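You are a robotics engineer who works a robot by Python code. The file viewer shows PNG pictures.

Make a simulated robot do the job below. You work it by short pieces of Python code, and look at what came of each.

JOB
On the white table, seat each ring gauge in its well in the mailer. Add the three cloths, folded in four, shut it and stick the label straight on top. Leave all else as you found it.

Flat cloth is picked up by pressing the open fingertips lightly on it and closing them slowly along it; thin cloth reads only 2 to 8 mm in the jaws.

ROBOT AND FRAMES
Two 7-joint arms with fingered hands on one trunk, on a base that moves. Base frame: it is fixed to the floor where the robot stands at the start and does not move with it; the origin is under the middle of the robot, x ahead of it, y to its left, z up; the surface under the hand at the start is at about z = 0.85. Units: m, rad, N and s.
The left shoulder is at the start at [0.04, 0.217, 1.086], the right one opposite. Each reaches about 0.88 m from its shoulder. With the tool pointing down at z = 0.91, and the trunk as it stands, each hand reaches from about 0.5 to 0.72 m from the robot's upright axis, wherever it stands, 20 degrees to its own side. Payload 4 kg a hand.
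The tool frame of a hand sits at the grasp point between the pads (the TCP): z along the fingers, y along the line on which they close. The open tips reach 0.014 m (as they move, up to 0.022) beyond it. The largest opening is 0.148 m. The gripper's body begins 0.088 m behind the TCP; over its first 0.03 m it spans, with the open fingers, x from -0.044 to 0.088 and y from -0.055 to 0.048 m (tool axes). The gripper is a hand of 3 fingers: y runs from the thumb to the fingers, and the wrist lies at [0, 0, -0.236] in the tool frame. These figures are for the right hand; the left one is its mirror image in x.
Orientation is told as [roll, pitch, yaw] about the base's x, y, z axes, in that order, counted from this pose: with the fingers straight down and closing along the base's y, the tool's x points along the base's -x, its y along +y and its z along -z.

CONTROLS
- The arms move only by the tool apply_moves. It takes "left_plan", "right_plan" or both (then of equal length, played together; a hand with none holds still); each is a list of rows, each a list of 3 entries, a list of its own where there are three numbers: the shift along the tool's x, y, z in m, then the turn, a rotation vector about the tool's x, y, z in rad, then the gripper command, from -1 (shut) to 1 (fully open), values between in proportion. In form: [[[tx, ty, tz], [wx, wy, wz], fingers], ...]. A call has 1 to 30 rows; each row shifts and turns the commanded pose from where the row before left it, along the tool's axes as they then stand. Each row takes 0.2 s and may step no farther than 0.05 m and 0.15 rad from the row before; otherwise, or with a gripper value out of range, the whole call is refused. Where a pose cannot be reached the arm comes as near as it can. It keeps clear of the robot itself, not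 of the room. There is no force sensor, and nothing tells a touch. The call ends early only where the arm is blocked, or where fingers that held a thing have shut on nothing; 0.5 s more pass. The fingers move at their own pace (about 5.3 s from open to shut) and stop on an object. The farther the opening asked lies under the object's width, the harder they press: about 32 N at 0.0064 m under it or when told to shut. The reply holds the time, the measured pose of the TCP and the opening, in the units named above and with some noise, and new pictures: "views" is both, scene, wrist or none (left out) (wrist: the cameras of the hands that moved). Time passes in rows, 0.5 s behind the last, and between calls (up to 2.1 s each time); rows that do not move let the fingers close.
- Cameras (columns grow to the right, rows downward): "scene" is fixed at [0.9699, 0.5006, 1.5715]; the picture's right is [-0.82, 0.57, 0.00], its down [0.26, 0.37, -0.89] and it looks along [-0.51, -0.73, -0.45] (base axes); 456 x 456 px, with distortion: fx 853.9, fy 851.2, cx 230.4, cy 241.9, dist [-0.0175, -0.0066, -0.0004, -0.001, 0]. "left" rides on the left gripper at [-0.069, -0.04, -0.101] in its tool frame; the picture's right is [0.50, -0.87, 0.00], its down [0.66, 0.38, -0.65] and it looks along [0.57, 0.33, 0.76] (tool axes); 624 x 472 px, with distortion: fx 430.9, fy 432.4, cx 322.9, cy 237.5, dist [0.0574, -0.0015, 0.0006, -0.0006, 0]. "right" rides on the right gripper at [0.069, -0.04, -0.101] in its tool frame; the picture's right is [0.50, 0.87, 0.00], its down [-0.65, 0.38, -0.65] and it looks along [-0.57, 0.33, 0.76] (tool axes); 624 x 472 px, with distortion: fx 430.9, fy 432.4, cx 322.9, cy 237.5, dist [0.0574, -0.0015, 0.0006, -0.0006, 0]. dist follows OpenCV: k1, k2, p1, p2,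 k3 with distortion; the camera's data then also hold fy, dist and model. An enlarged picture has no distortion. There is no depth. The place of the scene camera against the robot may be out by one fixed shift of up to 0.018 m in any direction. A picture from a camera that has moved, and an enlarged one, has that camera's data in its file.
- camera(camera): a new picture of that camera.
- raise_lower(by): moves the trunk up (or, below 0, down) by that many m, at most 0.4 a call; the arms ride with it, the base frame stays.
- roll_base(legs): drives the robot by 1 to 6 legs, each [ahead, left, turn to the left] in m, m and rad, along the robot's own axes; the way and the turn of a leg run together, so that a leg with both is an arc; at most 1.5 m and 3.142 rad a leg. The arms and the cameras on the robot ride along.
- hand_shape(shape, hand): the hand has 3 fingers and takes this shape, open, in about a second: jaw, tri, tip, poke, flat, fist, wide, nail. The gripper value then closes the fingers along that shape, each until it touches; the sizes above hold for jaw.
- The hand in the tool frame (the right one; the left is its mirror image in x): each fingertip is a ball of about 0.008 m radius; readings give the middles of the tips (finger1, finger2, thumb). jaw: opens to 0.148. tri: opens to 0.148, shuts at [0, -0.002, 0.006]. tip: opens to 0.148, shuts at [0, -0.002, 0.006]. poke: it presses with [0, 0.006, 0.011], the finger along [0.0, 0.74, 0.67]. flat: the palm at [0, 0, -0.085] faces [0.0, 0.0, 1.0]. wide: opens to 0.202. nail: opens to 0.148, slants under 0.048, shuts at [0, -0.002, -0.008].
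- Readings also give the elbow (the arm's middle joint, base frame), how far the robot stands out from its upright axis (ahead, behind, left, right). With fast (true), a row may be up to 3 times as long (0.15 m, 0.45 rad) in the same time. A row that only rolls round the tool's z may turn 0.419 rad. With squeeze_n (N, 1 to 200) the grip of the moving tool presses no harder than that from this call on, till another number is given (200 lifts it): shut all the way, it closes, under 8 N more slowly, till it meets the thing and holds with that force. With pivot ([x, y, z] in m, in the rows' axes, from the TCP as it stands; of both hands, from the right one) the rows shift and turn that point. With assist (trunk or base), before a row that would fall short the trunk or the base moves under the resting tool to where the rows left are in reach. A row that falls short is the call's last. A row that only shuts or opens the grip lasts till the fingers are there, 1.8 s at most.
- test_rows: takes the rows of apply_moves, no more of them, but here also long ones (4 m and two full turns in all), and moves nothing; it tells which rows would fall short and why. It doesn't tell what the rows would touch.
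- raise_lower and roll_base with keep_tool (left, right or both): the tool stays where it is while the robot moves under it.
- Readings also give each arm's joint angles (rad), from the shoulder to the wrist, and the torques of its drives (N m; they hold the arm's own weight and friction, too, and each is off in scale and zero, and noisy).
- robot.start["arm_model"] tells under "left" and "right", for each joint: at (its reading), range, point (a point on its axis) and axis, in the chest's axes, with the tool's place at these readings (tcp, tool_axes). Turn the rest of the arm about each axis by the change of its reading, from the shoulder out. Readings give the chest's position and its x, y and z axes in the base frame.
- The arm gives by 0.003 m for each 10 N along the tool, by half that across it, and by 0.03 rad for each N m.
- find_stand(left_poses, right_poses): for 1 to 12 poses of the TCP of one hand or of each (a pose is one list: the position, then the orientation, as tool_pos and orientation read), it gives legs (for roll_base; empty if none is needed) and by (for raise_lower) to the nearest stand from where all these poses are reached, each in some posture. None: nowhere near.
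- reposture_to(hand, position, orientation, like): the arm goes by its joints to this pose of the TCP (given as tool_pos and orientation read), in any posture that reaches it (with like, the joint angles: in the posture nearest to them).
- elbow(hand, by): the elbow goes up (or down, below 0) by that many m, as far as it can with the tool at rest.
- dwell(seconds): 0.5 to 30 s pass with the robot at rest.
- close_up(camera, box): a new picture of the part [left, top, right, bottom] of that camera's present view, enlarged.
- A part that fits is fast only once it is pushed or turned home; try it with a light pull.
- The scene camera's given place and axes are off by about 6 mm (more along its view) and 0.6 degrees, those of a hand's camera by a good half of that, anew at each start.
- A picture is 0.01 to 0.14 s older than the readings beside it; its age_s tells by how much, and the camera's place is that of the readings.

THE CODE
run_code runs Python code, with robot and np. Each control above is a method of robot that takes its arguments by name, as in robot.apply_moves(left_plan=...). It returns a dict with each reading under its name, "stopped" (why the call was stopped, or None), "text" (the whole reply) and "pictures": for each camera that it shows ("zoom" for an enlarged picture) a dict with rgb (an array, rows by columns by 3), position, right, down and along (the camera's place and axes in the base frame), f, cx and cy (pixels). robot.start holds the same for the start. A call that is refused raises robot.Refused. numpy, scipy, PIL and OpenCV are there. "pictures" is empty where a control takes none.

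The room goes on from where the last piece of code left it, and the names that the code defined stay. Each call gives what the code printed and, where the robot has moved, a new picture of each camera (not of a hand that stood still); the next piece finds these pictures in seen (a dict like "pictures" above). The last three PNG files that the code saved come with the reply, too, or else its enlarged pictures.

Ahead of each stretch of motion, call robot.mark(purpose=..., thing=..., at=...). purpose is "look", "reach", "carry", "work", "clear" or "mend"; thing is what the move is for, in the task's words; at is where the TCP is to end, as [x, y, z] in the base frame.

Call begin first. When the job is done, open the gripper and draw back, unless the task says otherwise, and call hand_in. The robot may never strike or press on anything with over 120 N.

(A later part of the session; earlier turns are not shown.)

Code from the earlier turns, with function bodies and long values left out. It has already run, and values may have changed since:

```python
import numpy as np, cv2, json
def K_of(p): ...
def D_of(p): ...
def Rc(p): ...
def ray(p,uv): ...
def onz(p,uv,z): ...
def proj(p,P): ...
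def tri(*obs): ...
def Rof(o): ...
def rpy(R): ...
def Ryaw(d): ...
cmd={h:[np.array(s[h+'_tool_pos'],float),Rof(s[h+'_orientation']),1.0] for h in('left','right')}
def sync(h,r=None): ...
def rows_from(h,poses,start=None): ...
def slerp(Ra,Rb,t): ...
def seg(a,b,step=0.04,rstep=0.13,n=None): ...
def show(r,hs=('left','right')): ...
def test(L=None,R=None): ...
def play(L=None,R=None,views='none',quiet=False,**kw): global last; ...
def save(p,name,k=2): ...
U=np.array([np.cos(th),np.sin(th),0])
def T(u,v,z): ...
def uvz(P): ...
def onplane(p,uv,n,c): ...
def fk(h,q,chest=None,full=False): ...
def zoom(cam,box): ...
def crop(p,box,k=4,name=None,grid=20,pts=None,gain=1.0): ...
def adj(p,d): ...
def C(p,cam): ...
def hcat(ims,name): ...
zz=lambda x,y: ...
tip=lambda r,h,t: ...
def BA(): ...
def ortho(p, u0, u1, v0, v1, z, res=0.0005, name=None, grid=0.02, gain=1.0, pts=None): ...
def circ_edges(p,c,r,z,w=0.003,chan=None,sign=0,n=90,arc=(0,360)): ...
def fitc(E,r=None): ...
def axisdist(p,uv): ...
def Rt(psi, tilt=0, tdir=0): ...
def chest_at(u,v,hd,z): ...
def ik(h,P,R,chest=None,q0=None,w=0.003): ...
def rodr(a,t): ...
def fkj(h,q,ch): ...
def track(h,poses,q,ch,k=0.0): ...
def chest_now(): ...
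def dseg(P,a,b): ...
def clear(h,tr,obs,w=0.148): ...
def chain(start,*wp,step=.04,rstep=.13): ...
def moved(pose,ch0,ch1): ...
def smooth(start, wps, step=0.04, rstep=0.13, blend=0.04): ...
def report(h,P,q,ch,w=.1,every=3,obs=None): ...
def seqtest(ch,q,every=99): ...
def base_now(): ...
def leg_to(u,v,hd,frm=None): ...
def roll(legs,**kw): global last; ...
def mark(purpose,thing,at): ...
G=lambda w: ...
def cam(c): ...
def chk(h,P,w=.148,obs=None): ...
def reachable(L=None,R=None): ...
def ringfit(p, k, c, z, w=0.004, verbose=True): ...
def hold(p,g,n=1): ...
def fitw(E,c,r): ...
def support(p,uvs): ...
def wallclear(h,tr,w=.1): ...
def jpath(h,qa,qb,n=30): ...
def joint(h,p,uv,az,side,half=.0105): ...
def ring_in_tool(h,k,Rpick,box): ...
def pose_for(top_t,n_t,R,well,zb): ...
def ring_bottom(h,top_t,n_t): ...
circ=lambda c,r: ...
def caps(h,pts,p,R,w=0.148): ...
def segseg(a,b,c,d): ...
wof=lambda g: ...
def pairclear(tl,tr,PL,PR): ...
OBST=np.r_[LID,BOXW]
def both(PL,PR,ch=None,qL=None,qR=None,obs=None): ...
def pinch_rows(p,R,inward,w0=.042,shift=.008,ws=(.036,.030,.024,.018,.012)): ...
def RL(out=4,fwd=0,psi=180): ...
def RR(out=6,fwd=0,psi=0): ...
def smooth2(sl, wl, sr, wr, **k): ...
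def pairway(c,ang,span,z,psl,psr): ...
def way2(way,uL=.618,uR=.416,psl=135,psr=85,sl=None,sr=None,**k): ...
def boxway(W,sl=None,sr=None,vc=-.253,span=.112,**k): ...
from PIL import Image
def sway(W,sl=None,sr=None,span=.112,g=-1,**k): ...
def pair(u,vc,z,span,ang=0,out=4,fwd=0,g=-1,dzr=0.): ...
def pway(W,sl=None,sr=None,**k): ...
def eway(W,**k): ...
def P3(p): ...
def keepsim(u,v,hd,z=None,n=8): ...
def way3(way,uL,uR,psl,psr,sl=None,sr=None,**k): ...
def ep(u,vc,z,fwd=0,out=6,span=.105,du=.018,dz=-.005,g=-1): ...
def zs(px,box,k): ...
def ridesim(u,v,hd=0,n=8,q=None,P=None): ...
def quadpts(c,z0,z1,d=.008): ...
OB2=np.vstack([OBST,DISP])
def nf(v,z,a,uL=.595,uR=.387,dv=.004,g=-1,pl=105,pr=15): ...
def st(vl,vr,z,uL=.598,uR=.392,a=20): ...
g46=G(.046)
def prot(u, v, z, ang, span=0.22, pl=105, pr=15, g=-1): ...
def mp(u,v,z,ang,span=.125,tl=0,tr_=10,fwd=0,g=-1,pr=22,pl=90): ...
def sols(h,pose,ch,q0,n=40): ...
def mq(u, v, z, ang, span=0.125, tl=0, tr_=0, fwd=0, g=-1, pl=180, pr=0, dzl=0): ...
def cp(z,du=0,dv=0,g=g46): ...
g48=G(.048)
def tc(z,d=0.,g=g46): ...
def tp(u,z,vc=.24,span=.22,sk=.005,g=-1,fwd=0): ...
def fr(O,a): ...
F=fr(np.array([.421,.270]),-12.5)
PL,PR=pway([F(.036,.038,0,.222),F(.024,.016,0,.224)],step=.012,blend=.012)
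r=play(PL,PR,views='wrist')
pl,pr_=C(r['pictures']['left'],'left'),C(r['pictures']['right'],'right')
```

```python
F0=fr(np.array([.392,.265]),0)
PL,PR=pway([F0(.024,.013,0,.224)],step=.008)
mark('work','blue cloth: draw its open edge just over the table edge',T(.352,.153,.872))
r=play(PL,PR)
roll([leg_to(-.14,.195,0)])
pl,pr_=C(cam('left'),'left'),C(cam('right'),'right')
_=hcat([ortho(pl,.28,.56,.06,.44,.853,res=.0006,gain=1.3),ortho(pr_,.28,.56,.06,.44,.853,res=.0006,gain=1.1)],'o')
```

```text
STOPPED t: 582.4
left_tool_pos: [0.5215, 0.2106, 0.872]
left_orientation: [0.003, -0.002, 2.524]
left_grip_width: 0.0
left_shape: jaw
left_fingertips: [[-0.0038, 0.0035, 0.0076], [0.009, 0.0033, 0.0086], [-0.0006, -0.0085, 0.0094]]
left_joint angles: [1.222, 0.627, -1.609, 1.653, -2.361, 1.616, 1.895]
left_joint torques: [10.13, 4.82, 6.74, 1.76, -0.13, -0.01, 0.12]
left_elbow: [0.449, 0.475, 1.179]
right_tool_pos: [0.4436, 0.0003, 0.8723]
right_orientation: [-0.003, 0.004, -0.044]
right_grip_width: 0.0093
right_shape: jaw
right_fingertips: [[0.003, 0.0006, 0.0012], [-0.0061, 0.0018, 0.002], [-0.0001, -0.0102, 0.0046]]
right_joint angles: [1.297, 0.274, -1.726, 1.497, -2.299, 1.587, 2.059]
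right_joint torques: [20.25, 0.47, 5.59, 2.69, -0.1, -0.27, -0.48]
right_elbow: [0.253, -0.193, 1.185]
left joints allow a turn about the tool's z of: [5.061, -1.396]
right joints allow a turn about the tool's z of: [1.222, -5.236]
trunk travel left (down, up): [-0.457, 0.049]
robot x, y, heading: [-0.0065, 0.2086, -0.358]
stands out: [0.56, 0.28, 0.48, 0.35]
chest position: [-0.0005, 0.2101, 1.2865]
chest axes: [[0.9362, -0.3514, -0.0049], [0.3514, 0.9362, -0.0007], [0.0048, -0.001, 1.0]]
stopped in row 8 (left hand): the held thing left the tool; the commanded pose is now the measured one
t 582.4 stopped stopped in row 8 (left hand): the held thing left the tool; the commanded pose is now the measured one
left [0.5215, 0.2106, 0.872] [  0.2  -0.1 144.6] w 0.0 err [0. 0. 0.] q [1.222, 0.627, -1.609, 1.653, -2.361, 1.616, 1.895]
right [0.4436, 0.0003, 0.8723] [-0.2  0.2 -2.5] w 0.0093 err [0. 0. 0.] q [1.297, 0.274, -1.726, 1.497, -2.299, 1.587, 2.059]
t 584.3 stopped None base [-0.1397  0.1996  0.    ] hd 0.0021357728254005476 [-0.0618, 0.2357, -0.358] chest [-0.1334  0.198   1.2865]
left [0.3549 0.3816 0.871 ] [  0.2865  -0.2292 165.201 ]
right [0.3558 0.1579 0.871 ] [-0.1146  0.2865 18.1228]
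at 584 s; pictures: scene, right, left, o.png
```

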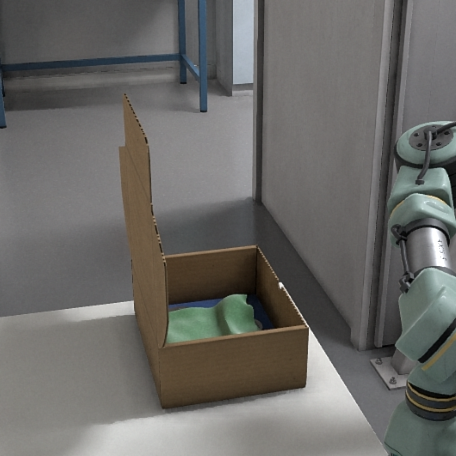

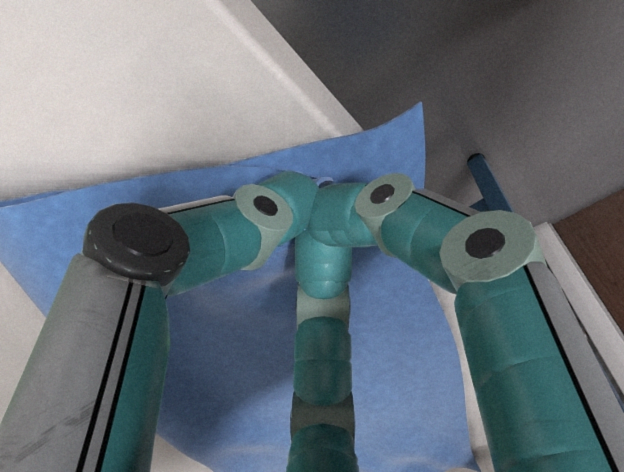

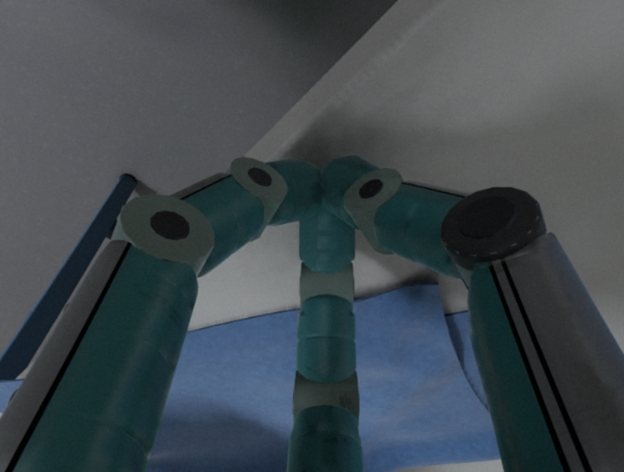

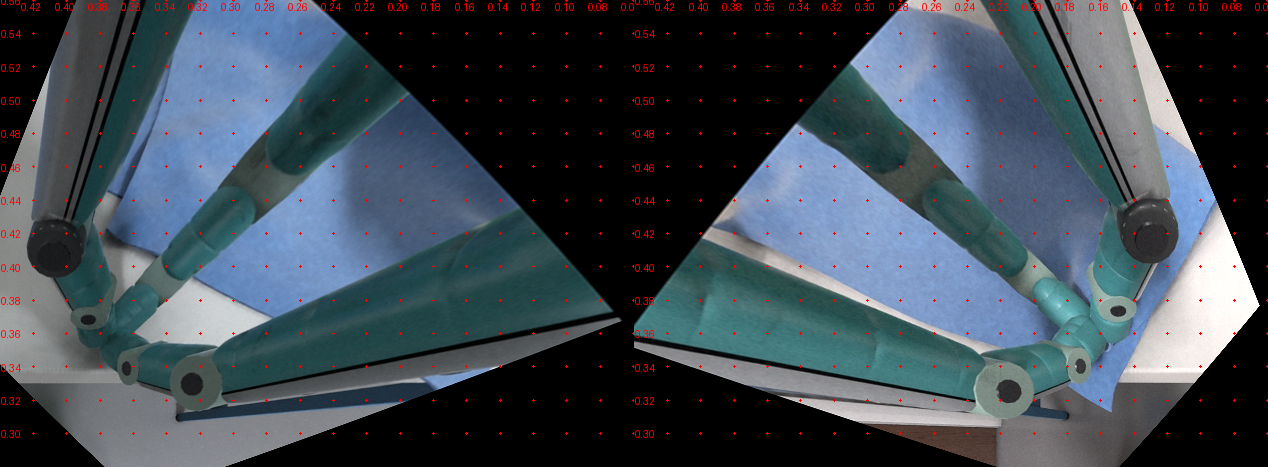

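```python
PL=smooth(cmd['left'],[(T(.37,.375,.91),Rt(160),G(.02)),(T(.45,.33,.97),Rt(135),g48)],step=.03,blend=.02)
o=both(PL,[tuple(cmd['right'])]*len(PL),obs=OB2)
mark('mend','blue cloth: turn the strip square',PL[-1][0])
r=play(PL,None,views='wrist')
pl,pr_=C(r['pictures']['left'],'left'),C(cam('right'),'right')
_=ortho(pl,.28,.64,.04,.44,.855,res=.0005,gain=1.3,name='o')
```

```text
left rows 6 err 0.0 box (0.182, 'prox', 5) wall (0.408, 'prox', 5) q [ 1.48  0.37 -1.67  1.24 -2.13  1.7   1.15] elb [0.25 0.52 1.25]
right rows 6 err 0.0 box (0.194, 'fore1', 0) wall (0.504, 'prox', 0) q [ 1.29  0.27 -1.72  1.48 -2.29  1.58  2.04] elb [ 0.25 -0.09  1.18]
pair (0.098, 'palm', 'wrist', 5)
t 586.9 stopped None
left [0.5354, 0.1539, 0.9709] [  0.    0.3 114.9] w 0.0481 err [-0.0011  0.0005  0.0009] q [1.478, 0.393, -1.662, 1.278, -2.14, 1.7, 1.166]
at 587 s; pictures: scene, left, o.png
```

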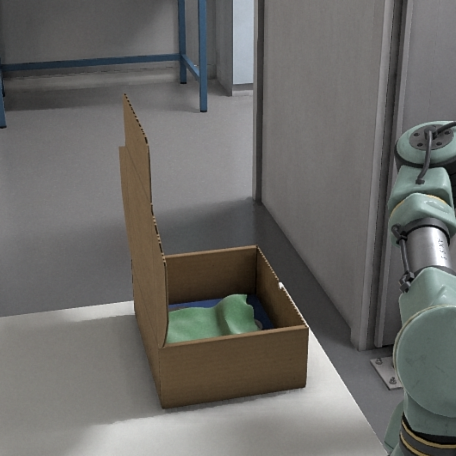

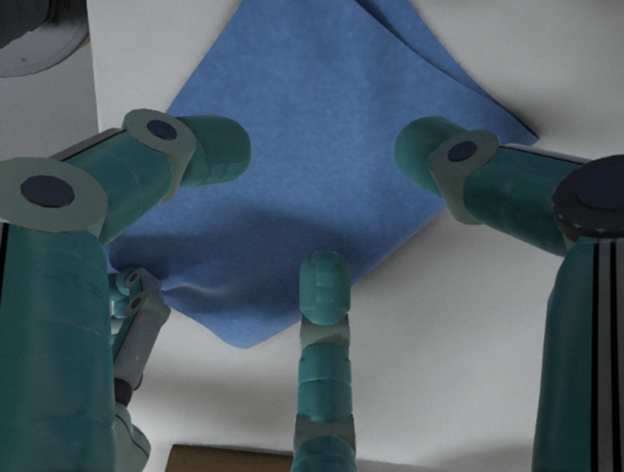

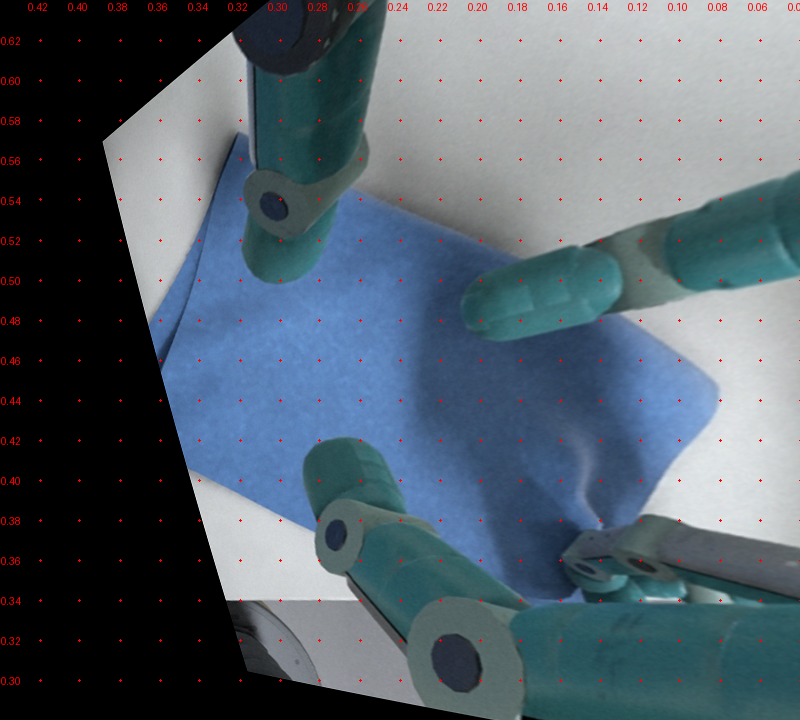

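```python
R=[]
p0=uvz(cmd['right'][0])
for i in range(1,6):
    t=i/5;R.append((T(p0[0]-.014*t,p0[1]-.006*t,.872+.003*t),Rt(18),G(.01+.03*t)))
PR=smooth(R[-1],[(T(.33,.14,.905),Rt(18),g46),(T(.30,.09,.94),Rt(22,6,10),g46)],step=.025,blend=.015)
g7=G(.07)
mark('clear','blue cloth',PR[-1][0])
PL=hold(cmd['left'],g7,len(R)+1)+smooth(cmd['left'],[(T(.448,.24,.92),Rt(95),g7),(T(.448,.227,.89),Rt(90),g7),(T(.448,.227,.8648),Rt(90),g7)],step=.022,blend=.012)
RR_=R+PR;RR_+=[RR_[-1]]*(len(PL)-len(RR_))
o=both(PL,RR_,obs=OB2)
r=play(PL,RR_,views='wrist')
pl,pr_=C(r['pictures']['left'],'left'),C(r['pictures']['right'],'right')
_=ortho(pr_,.26,.62,.04,.44,.855,res=.0005,gain=1.1,name='o')
```

```text
left rows 16 err 0.0 box (0.174, 'prox', 7) wall (0.391, 'prox', 15) q [ 1.32  0.06 -1.76  0.89 -2.08  1.49  0.43] elb [0.25 0.41 1.19]
right rows 16 err 0.0 box (0.17, 'prox', 9) wall (0.507, 'prox', 0) q [ 1.41  0.55 -1.74  2.   -2.41  1.64  2.2 ] elb [ 0.22 -0.18  1.23]
pair (0.086, 'prox', 'prox', 12)
t 591.3 stopped None
left [0.4975, 0.0573, 0.8663] [ 0.  -0.1 69.6] w 0.0696 err [-0.0014 -0.0002  0.0015] q [1.326, 0.079, -1.765, 0.935, -2.084, 1.491, 0.459]
right [0.3112, -0.0199, 0.9404] [-1.3 -6.   1.7] w 0.0449 err [-0.0014 -0.0002  0.0004] q [1.407, 0.55, -1.735, 2.021, -2.419, 1.658, 2.21]
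at 591 s; pictures: scene, right, left, o.png
```

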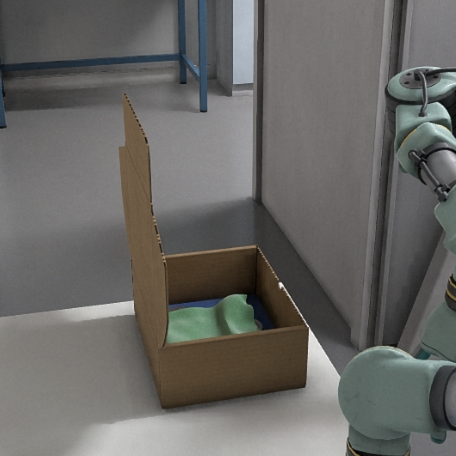

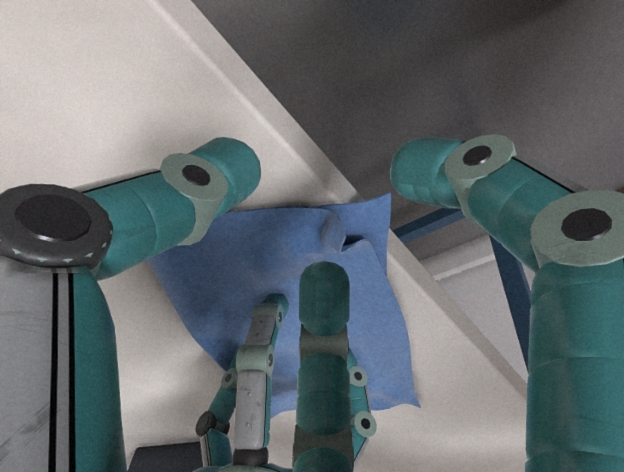

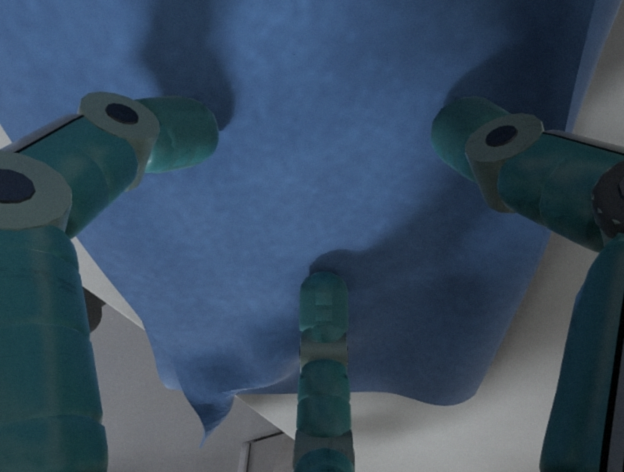

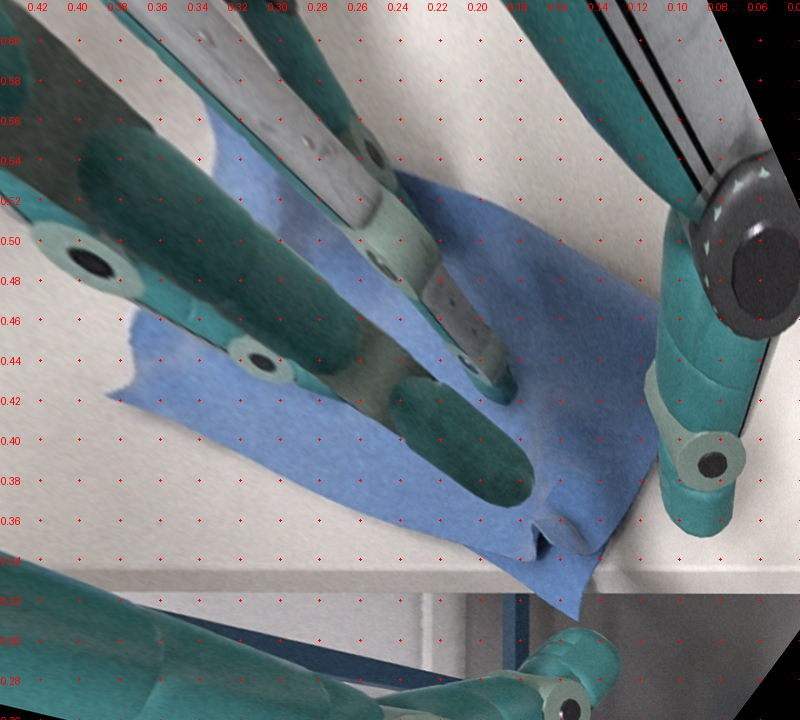

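```python
PL=seg(cmd['left'],(T(.4055,.245,.8648),Rt(116),g7),n=10)
PR=[tuple(cmd['right'])]*len(PL)
o=both(PL,PR,obs=OB2)
mark('work','blue cloth: turn the strip square to the table edge',PL[-1][0])
r=play(PL,None,views='wrist')
pl,pr_=C(r['pictures']['left'],'left'),C(cam('right'),'right')
_=ortho(pr_,.26,.56,.04,.44,.853,res=.0005,gain=1.1,name='o')
```

```text
left rows 10 err 0.0001 box (0.182, 'cam', 0) wall (0.395, 'prox', 0) q [ 1.3   0.21 -1.73  1.22 -2.2   1.53  1.06] elb [0.25 0.46 1.18]
right rows 10 err 0.0001 box (0.17, 'prox', 0) wall (0.569, 'prox', 9) q [ 1.4   0.55 -1.73  2.   -2.41  1.65  2.19] elb [ 0.22 -0.18  1.23]
pair (0.078, 'palm', 'prox', 9)
t 593.9 stopped None
left [0.4637, 0.0885, 0.8662] [ 0.   0.1 95.6] w 0.0705 err [-0.0016 -0.0006  0.0014] q [1.306, 0.22, -1.728, 1.251, -2.206, 1.529, 1.084]
at 594 s; pictures: scene, left, o.png
```

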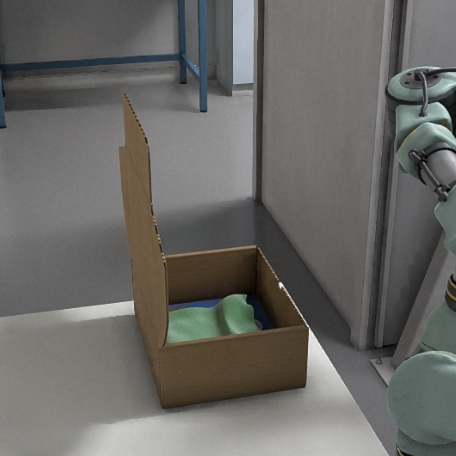

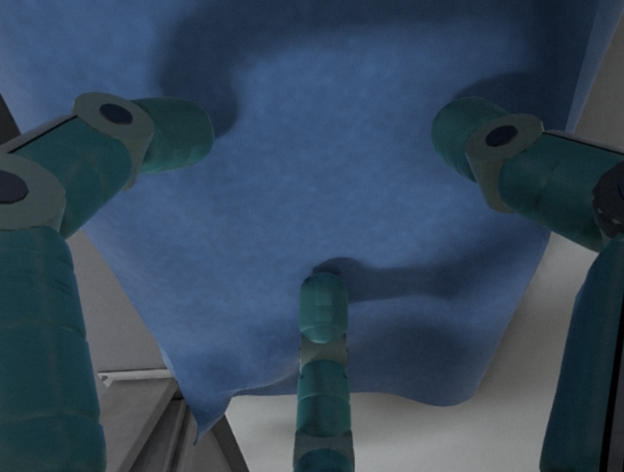

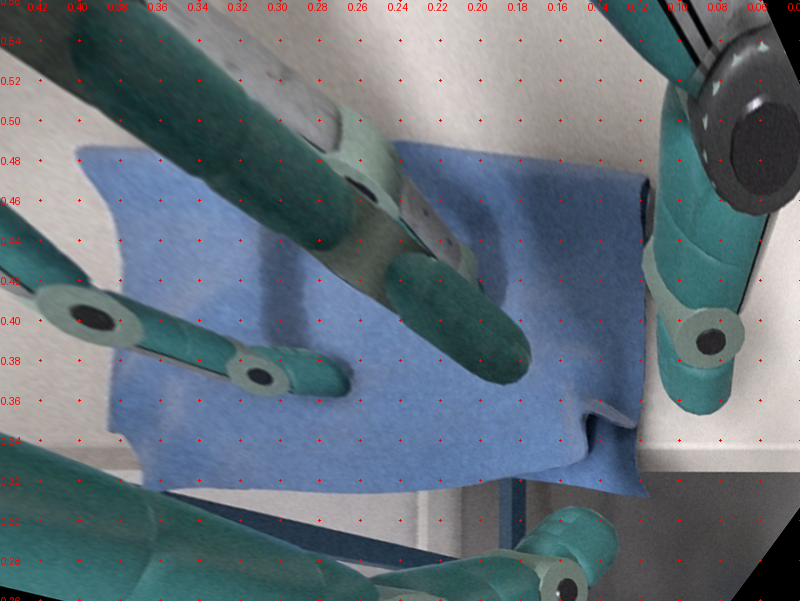

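```python
vm=.251
L0=seg(cmd['left'],(T(.4005,.245,.8648),Rt(116),g7),n=2);R0=hold(cmd['right'],g46,2)
PL,PR=pway([((T(.405,.246,.895),Rt(112),g7),(T(.30,.11,.935),Rt(23,9,10),g46)),((T(.458,vm,.905),Rt(95),g48),(T(.295,.19,.915),Rt(28,18,10),g48)),((T(.458,vm,.895),Rt(90),g48),(T(.30,vm,.885),Rt(30,22,10),g48))],sl=L0[-1],step=.025,blend=.012)
o=both(L0+PL,R0+PR,obs=OB2)
mark('reach','blue cloth: the middle of its long edges',PR[-1][0])
r=play(L0+PL,R0+PR,views='wrist')
pl,pr_=C(r['pictures']['left'],'left'),C(r['pictures']['right'],'right')
_=hcat([ortho(pl,.28,.52,.06,.44,.855,res=.0006,gain=1.3),ortho(pr_,.28,.52,.06,.44,.85,res=.0006,gain=1.1)],'o')
```

```text
left rows 11 err 0.0001 box (0.169, 'cam', 10) wall (0.381, 'prox', 10) q [ 1.38  0.12 -1.77  0.94 -2.05  1.52  0.4 ] elb [0.26 0.43 1.21]
right rows 11 err 0.0001 box (0.17, 'prox', 0) wall (0.569, 'prox', 1) q [ 1.31  0.11 -1.89  1.84 -2.81  1.63  2.47] elb [ 0.25 -0.03  1.18]
pair (0.062, 'palm', 'prox', 3)
t 597.2 stopped None
left [0.5155, 0.0778, 0.8953] [ 0.  -0.1 69.6] w 0.0481 err [-0.0011  0.0013  0.0003] q [1.388, 0.141, -1.77, 0.993, -2.054, 1.524, 0.428]
right [0.3678, 0.1321, 0.8856] [ -8.  -20.7  11. ] w 0.047 err [-0.0006  0.0008  0.0006] q [1.29, 0.11, -1.864, 1.859, -2.845, 1.684, 2.445]
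at 597 s; pictures: scene, right, left, o.png
```

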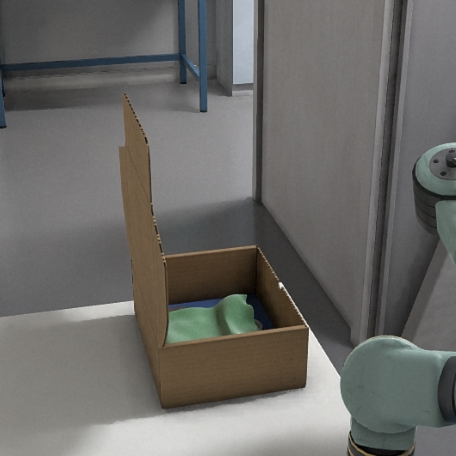

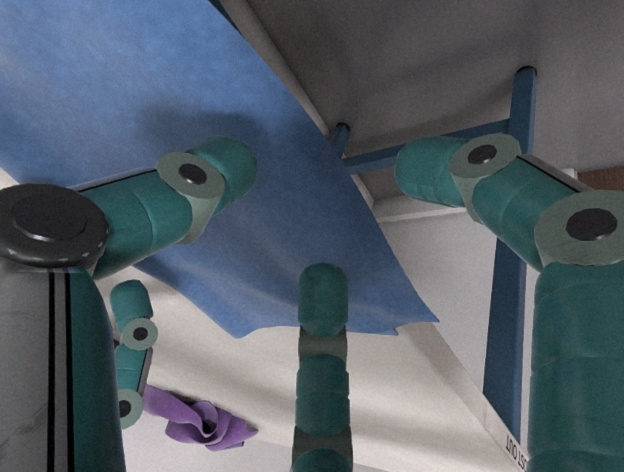

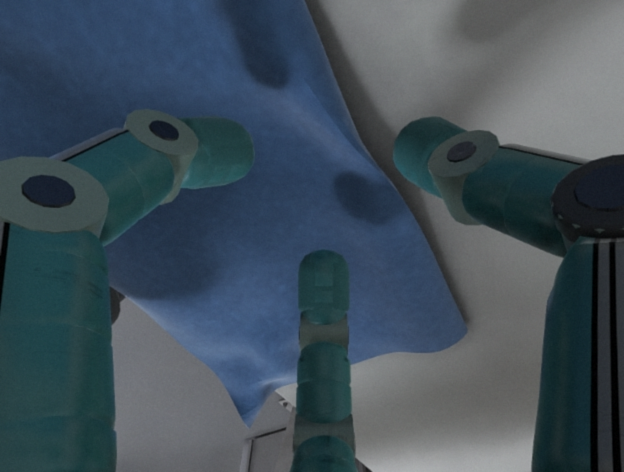

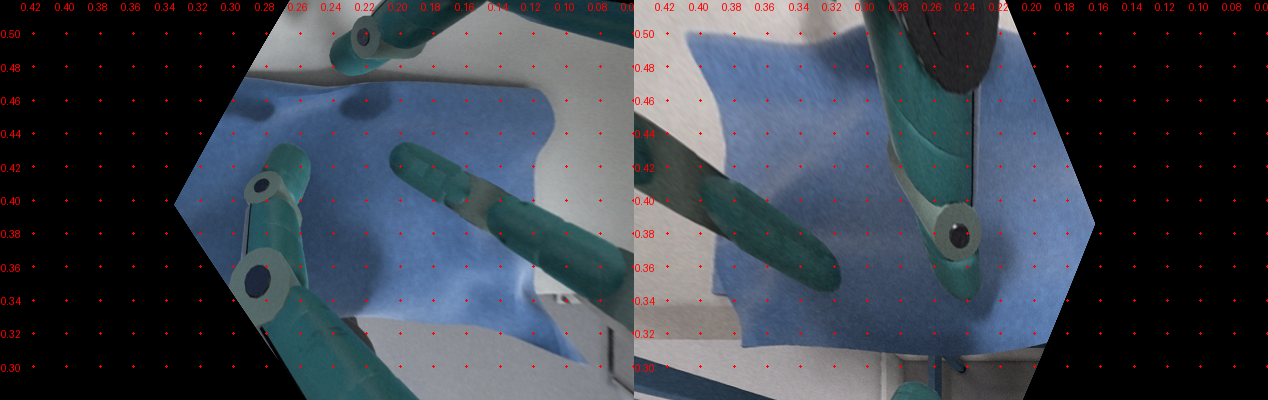

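```python
g10=G(.10)
PL=seg(cmd['left'],(T(.4595,vm,.8632),Rt(90),g48),n=3)
for i in range(1,9):
    t=i/8;PL.append((T(.4595-.010*t,vm,.8632),Rt(90),G(.048*(1-t)) if i<8 else -1))
PL+=hold(PL[-1],-1,1)
PR=seg(cmd['right'],(T(.325,vm,.885),Rt(30,23,12),g10),n=len(PL))
o=both(PL,PR,obs=OB2)
print(robot.test_rows(left_plan=rows_from('left',PL),right_plan=rows_from('right',PR))['text'][:300])
# planned scoop, simulated only
def tips(P,R,w):
    r_=w/2+.008;return [uvz(P+R@np.array(t)) for t in[(r_*.866,r_*.5,.006),(-r_*.866,r_*.5,.006),(0,-r_,.006)]]
S=[(T(.345,vm,.862),Rt(30,25,8),g10),(T(.376,vm,.861),Rt(30,25,8),g10)]
print(np.round(tips(S[1][0],S[1][1],.10),3))
PS=smooth(PR[-1],S);o2=both([PL[-1]]*len(PS),PS,None,o[0][-1][0],o[1][-1][0],OB2)
```

```text
left rows 12 err 0.0 box (0.157, 'cam', 2) wall (0.379, 'prox', 2) q [ 1.32  0.11 -1.77  0.93 -2.07  1.47  0.43] elb [0.25 0.43 1.19]
right rows 12 err 0.0 box (0.214, 'elbow', 7) wall (0.551, 'fing', 11) q [ 1.29  0.13 -1.85  1.78 -2.8   1.59  2.41] elb [ 0.25 -0.04  1.18]
pair (0.057, 'prox', 'fing', 11)
every row is in reach
left fingertips at the last pose, as now bent (base frame): [[0.502, 0.111, 0.858], [0.483, 0.06, 0.858], [0.537, 0.069, 0.858]]
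right fingertips at the last pose, as now bent (base frame): [[0.366, 0.133, 0.868], [0.416, 0.143, 0.888], [0.398, 0.091, 0.884]]
[[0.326 0.252 0.831]
 [0.404 0.301 0.871]
 [0.405 0.201 0.865]]
left rows 2 err 0.0 box (0.166, 'cam', 0) wall (0.389, 'prox', 0) q [ 1.32  0.11 -1.77  0.93 -2.07  1.47  0.43] elb [0.25 0.43 1.19]
right rows 2 err 0.0 box (0.215, 'elbow', 1) wall (0.5, 'fing', 1) q [ 1.28  0.09 -1.88  1.57 -2.76  1.44  2.36] elb [ 0.25 -0.02  1.17]
pair (0.018, 'prox', 'fing', 1)
at 597 s; pictures: scene
```

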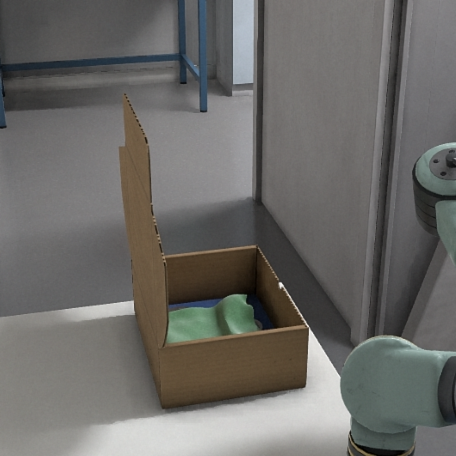

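```python
mark('reach','blue cloth: pinch the middle of the crease',PL[-1][0])
r=play(PL,PR,views='wrist')
```

```text
t 600.2 stopped None
left [0.5089, 0.0792, 0.8663] [-0.2 -0.1 69.6] w 0.0003 err [ 0.0002 -0.0003  0.0031] q [1.335, 0.133, -1.775, 0.974, -2.07, 1.475, 0.45]
right [0.3913, 0.1228, 0.8853] [ -7.6 -21.7  10.9] w 0.0986 err [-0.0006  0.0001  0.0003] q [1.307, 0.12, -1.868, 1.791, -2.796, 1.592, 2.433]
at 600 s; pictures: scene, right, left
```

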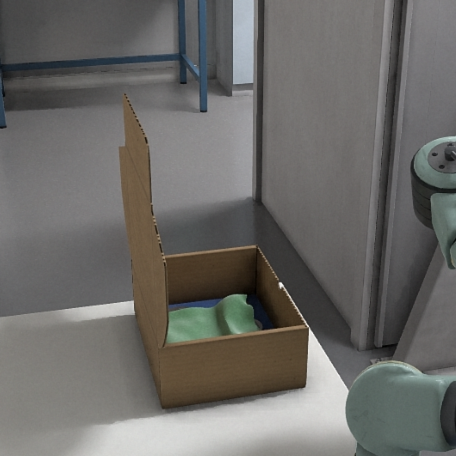

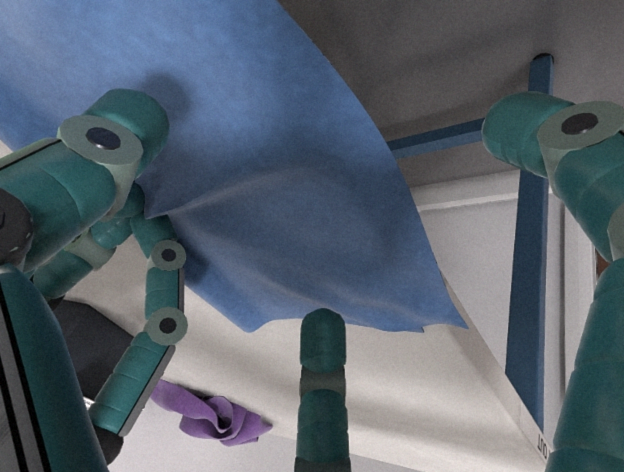

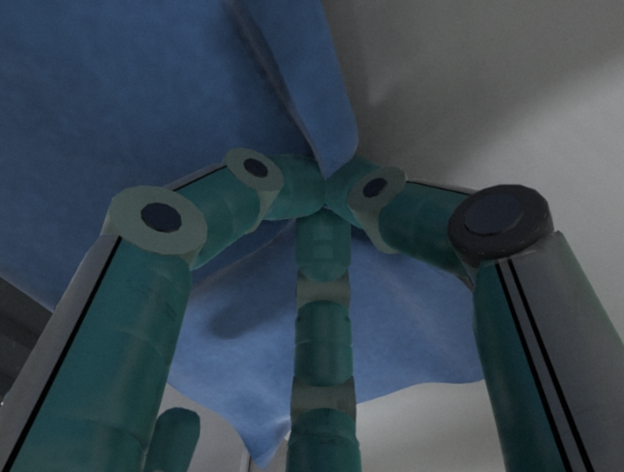

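```python
pl,pr_=C(r['pictures']['left'],'left'),C(r['pictures']['right'],'right')
_=hcat([ortho(pl,.26,.52,.06,.44,.85,res=.0006,gain=1.3),ortho(pr_,.26,.52,.06,.44,.85,res=.0006,gain=1.1)],'o')
print(uvz(pr_['position']))
for uu in(.305,.312,.32):
    print(uu,[uvz(onplane(pr_,px,U,uu)).round(3).tolist() for px in[(467,327),(417,215),(392,152),(362,100),(320,50)]])
print(uvz(onz(pr_,(422,332),.85)))
```

```text
[0.2489 0.1725 0.9571]
0.305 [[0.305, 0.327, 0.879], [0.305, 0.27, 0.868], [0.305, 0.248, 0.863], [0.305, 0.228, 0.863], [0.305, 0.209, 0.868]]
0.312 [[0.312, 0.346, 0.869], [0.312, 0.283, 0.857], [0.312, 0.257, 0.851], [0.312, 0.235, 0.851], [0.312, 0.214, 0.857]]
0.32 [[0.32, 0.368, 0.858], [0.32, 0.297, 0.845], [0.32, 0.268, 0.837], [0.32, 0.243, 0.838], [0.32, 0.219, 0.845]]
[0.3545 0.3925 0.85  ]
at 600 s; pictures: o.png
```

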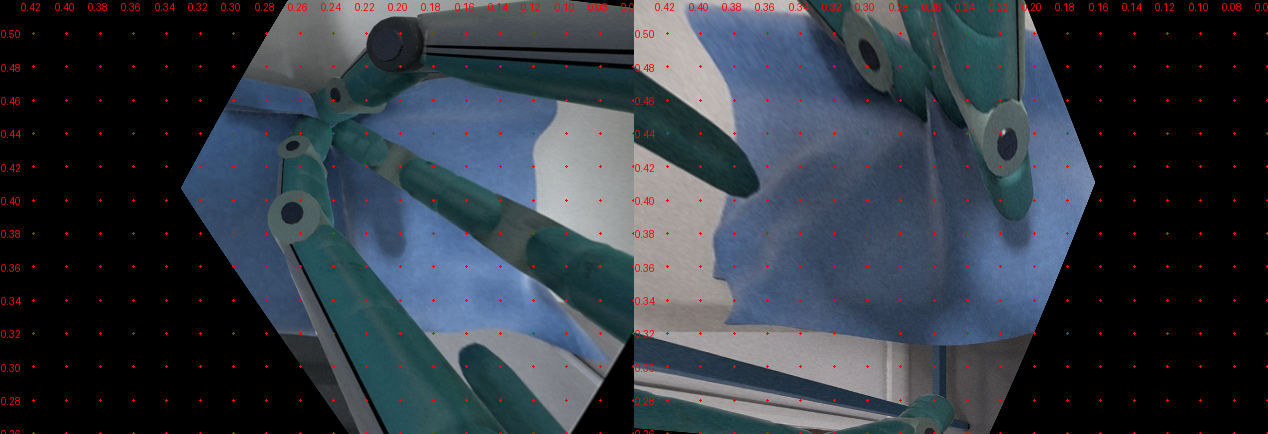

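```python
Rs=Rt(30,25,6)
PR=smooth(cmd['right'],[(T(.338,vm,.864),Rs,g10),(T(.3745,vm,.862),Rs,g10)],step=.012,blend=.008)
o=both([tuple(cmd['left'])]*len(PR),PR,obs=OB2)
t_=robot.test_rows(right_plan=rows_from('right',PR))['text'];print(t_[:200])
if t_.startswith('every'):
    mark('reach','blue cloth: a finger under the middle of the open edge',PR[-1][0])
    r=play(None,PR,views='wrist')
```

```text
left rows 6 err 0.0 box (0.166, 'cam', 0) wall (0.389, 'prox', 0) q [ 1.32  0.11 -1.77  0.93 -2.06  1.47  0.42] elb [0.25 0.43 1.19]
right rows 6 err 0.0 box (0.216, 'elbow', 0) wall (0.502, 'fing', 5) q [ 1.29  0.08 -1.89  1.57 -2.75  1.46  2.37] elb [ 0.25 -0.02  1.18]
pair (0.019, 'prox', 'fing', 5)
every row is in reach
right fingertips at the last pose, as now bent (base frame): [[0.392, 0.124, 0.833], [0.481, 0.142, 0.871], [0.448, 0.048, 0.868]]
t 602.3 stopped None
right [0.4377, 0.1052, 0.863] [-10.5 -22.7  12. ] w 0.0989 err [-0.0006 -0.0003  0.001 ] q [1.311, 0.079, -1.918, 1.585, -2.737, 1.443, 2.396]
at 602 s; pictures: scene, right
```

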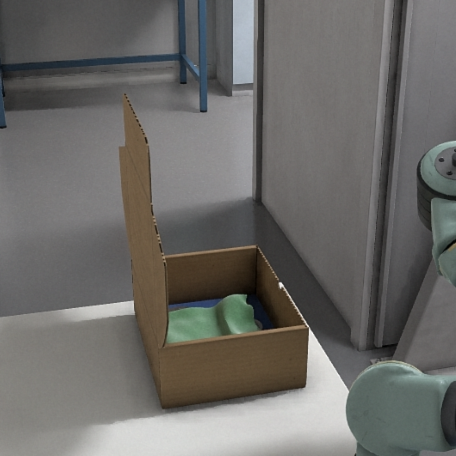

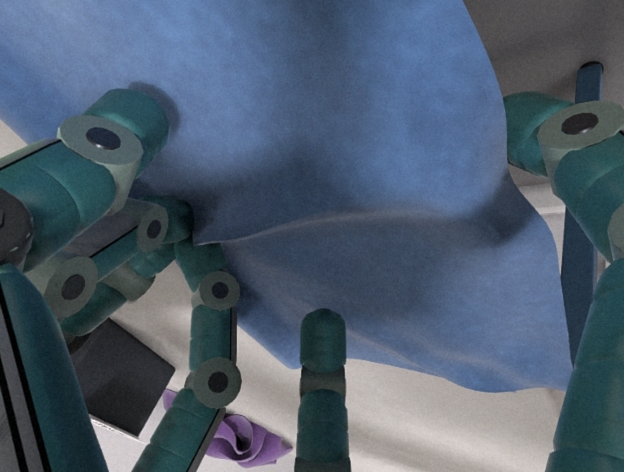

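```python
K=np.array([[.10,.3745,.862],[.07,.3625,.8626],[.045,.3535,.865],[.025,.3475,.867],[0,.347,.8675]])
PR=[]
for w in np.linspace(.095,0,20):
    u_=np.interp(-w,-K[:,0],K[:,1]);z_=np.interp(-w,-K[:,0],K[:,2]);PR.append((T(u_,vm,z_),Rs,G(w) if w>0 else -1))
PR+=hold(PR[-1],-1,2)
mark('reach','blue cloth: pinch both sheets at the middle of the open edge',PR[-1][0])
r=play(None,PR,views='wrist');im1=Image.fromarray(r['pictures']['right']['rgb'])
if not r['stopped']:
    PL,PR=pway([((T(.448,vm,.905),Rt(90),-1),(T(.347,vm,.905),Rt(30,22,6),-1))],step=.012)
    mark('work','blue cloth: lift by the middle, folding it in four',PR[-1][0])
    r=play(PL,PR,views='wrist');im1.save('o.png')
```

```text
t 607.1 stopped None
right [0.4118, 0.1145, 0.8682] [-10.5 -22.6  12. ] w 0.0255 err [-0.0007 -0.0005  0.0007] q [1.318, 0.084, -1.936, 1.689, -2.784, 1.515, 2.456]
t 608.5 stopped None
left [0.5057, 0.0813, 0.9049] [ 0.  -0.1 69.6] w 0.0 err [-0.0016  0.0013 -0.0001] q [1.408, 0.173, -1.775, 1.087, -2.063, 1.534, 0.485]
right [0.4129, 0.114, 0.9057] [ -9.4 -20.1  11.5] w 0.0151 err [ 0.0004 -0.001   0.0007] q [1.391, 0.096, -1.881, 1.726, -2.672, 1.562, 2.389]
at 609 s; pictures: scene, right, left, o.png
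```

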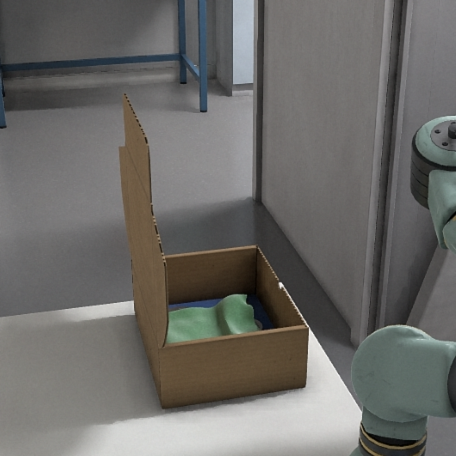

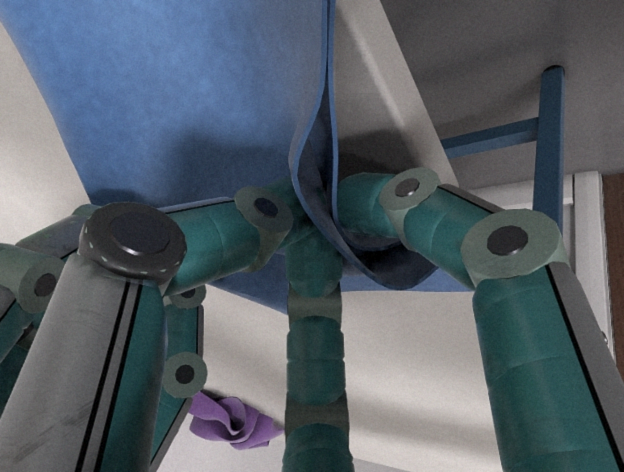

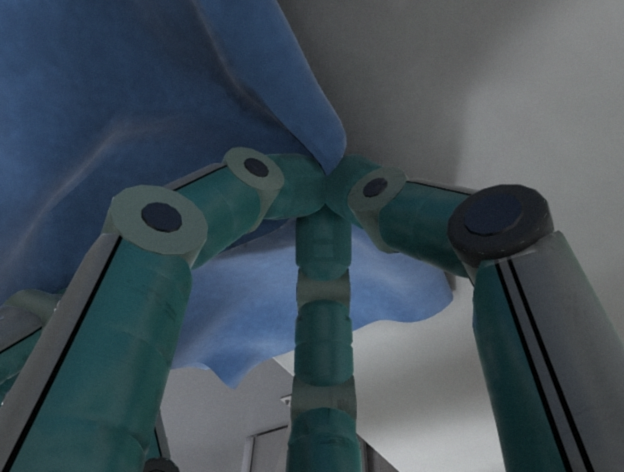

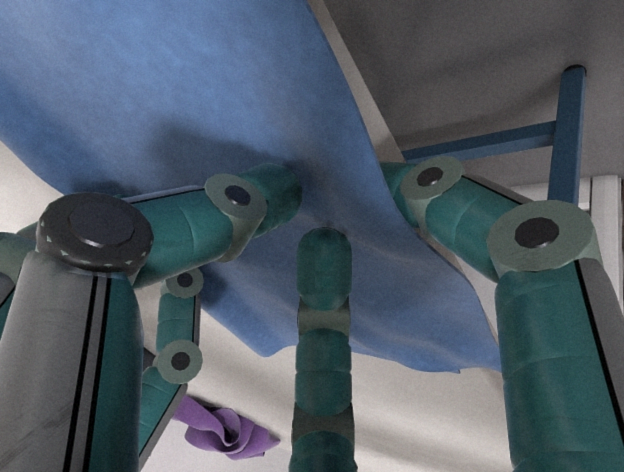

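```python
PL,PR=pway([mp(.396,vm,1.0,0,.101,2,18,pr=30),mp(.37,vm-.01,1.07,40,.101,4,14,pr=24),mp(.32,vm-.03,1.11,90,.101,5,10,pr=12)],step=.025,rstep=.10)
o=both(PL,PR,obs=OB2)
t_=robot.test_rows(left_plan=rows_from('left',PL),right_plan=rows_from('right',PR))['text'];print(t_[:200])
if t_.startswith('every'):
    mark('work','blue cloth: lift by the middle, folding it in four',PR[-1][0])
    r=play(PL,PR,views='wrist')
```

```text
left rows 22 err 0.0 box (0.189, 'cam', 0) wall (0.391, 'prox', 2) q [ 1.62  0.47 -1.45  1.85 -2.12  1.98  2.31] elb [0.24 0.56 1.31]
right rows 22 err 0.0 box (0.25, 'elbow', 0) wall (0.517, 'cam', 21) q [ 1.8   0.42 -1.71  1.82 -1.8   1.55  0.71] elb [ 0.24 -0.14  1.36]
pair (0.024, 'palm', 'palm', 16)
every row is in reach
left fingertips at the last pose, as now bent (base frame): [[0.384, 0.144, 1.106], [0.398, 0.137, 1.105], [0.395, 0.152, 1.104]]
right fingertips at the last pose, as now bent (
t 614.2 stopped None
left [0.3921, 0.1449, 1.1106] [  4.9   0.3 159.8] w 0.0 err [-0.0022  0.0013  0.0006] q [1.6, 0.483, -1.421, 1.881, -2.152, 2.002, 2.314]
right [0.3595, 0.0477, 1.1112] [-1.9 -9.7 81.8] w 0.0099 err [ 0.0002 -0.0012  0.0012] q [1.803, 0.414, -1.707, 1.829, -1.805, 1.559, 0.719]
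at 615 s; pictures: scene, right, left
```

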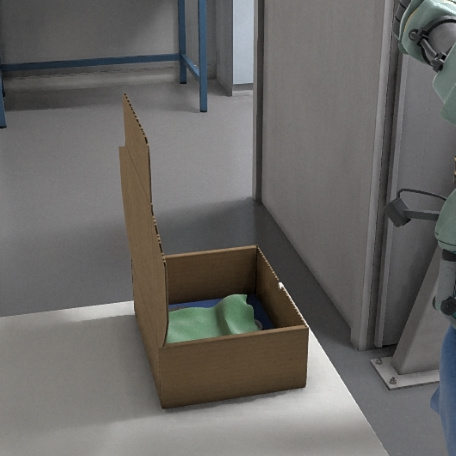

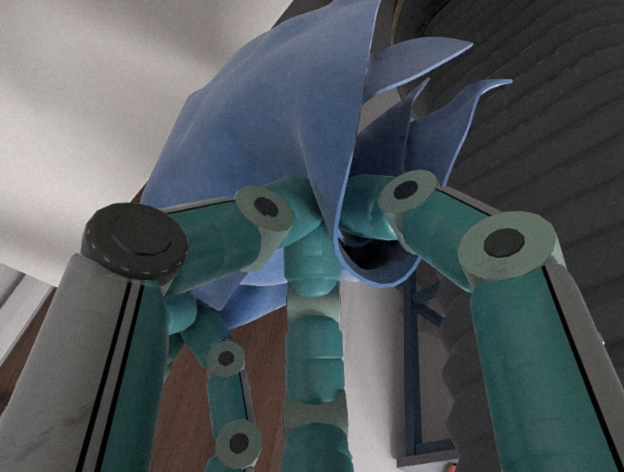

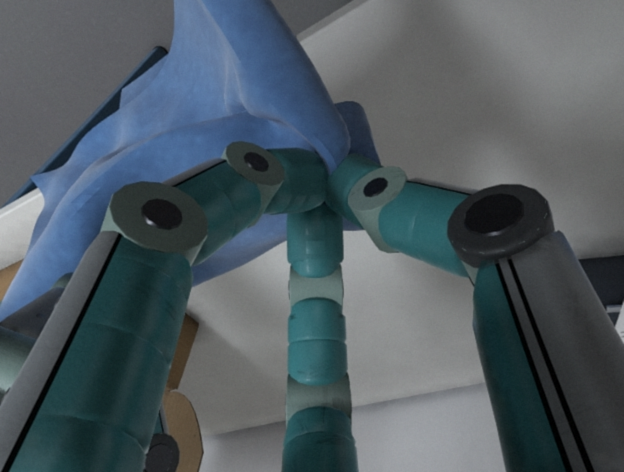

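```python
mark('carry','blue cloth into the mailer',T(.335,-.253,1.11))
roll([leg_to(-.125,-.272,0)])
z=zoom('scene',[150,100,456,406]);Image.fromarray(z['rgb']).save('o.png')
```

```text
t 618.3 stopped None base [-0.1253 -0.2684  0.    ] hd -0.08303382943696101 [-0.2106, -0.2083, -0.361] chest [-0.1212 -0.2679  1.2896]
left [ 0.332  -0.1943  1.11  ] [  4.9847   0.2292 179.9833]
right [ 0.3342 -0.2968  1.1113] [ -2.0054  -9.683  102.1184]
at 619 s; pictures: scene, right, left, o.png
```

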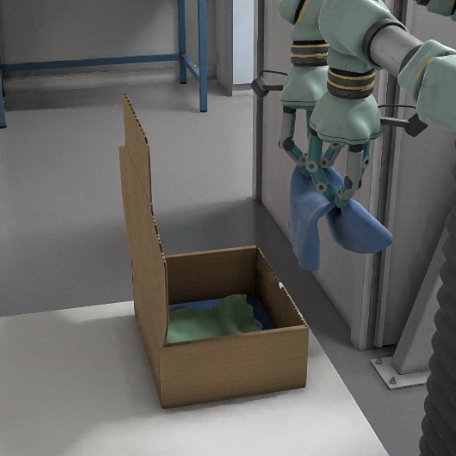

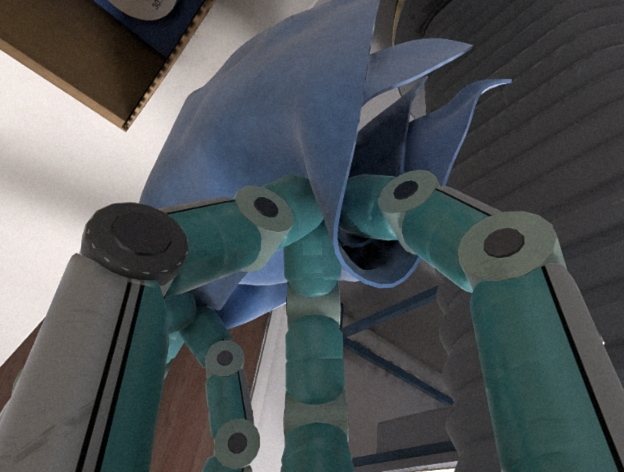

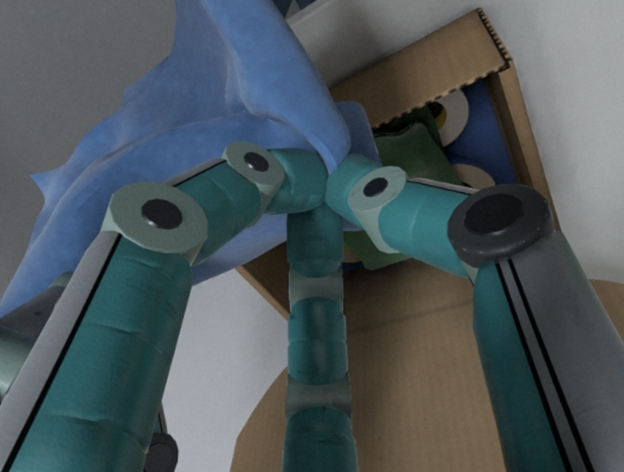

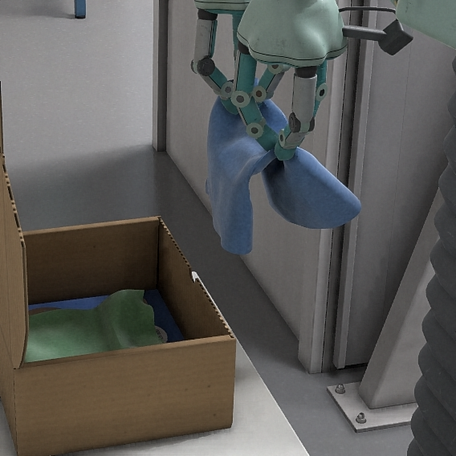

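```python
def bx(u,z,f,pr=4,span=.102,g=-1,vc=-.252): return mp(u,vc,z,90,span,5,8,f,g=g,pr=pr)
PL,PR=pway([bx(.338,1.01,0,10),bx(.43,.992,0,6),bx(.472,.972,3,3)],step=.025)
o=both(PL,PR,obs=OBST)
PL2,PR2=pway([bx(.508,.942,9,2),bx(.547,.92,17,0)],sl=PL[-1],sr=PR[-1],step=.02)
o2=both(PL2,PR2,None,o[0][-1][0],o[1][-1][0],OBST)
mark('carry','blue cloth into the mailer',PR2[-1][0])
r=play(PL,PR,views='wrist')
z=zoom('scene',[130,170,370,410]);Image.fromarray(z['rgb']).save('o.png')
```

```text
left rows 11 err 0.0 box (0.031, 'fing', 7) wall (0.378, 'prox', 10) q [ 1.39  0.28 -1.52  1.2  -2.24  1.69  1.98] elb [0.27 0.02 1.23]
right rows 11 err 0.0 box (0.031, 'fing', 7) wall (0.369, 'prox', 10) q [ 1.54  0.22 -1.81  1.17 -1.86  1.4   0.47] elb [ 0.28 -0.54  1.27]
pair (0.029, 'palm', 'palm', 10)
left rows 6 err 0.0 box (0.014, 'prox', 5) wall (0.309, 'fing', 5) q [ 1.28  0.2  -1.49  0.99 -2.38  1.39  2.  ] elb [ 0.26 -0.01  1.19]
right rows 6 err 0.0 box (0.01, 'prox', 5) wall (0.301, 'fing', 5) q [ 1.41  0.15 -1.8   0.94 -2.    1.13  0.54] elb [ 0.27 -0.51  1.23]
pair (0.029, 'palm', 'palm', 5)
t 621.7 stopped None
left [0.3724, -0.3541, 0.9723] [  4.9   2.9 159.9] w 0.0 err [-0.0005 -0.0018  0.0003] q [1.398, 0.297, -1.518, 1.236, -2.241, 1.7, 1.995]
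right [0.3367, -0.4497, 0.9717] [-3.3 -8.1 73.1] w 0.0099 err [-0.0009 -0.0018 -0.0003] q [1.539, 0.232, -1.806, 1.199, -1.871, 1.401, 0.496]
at 622 s; pictures: scene, right, left, o.png
```

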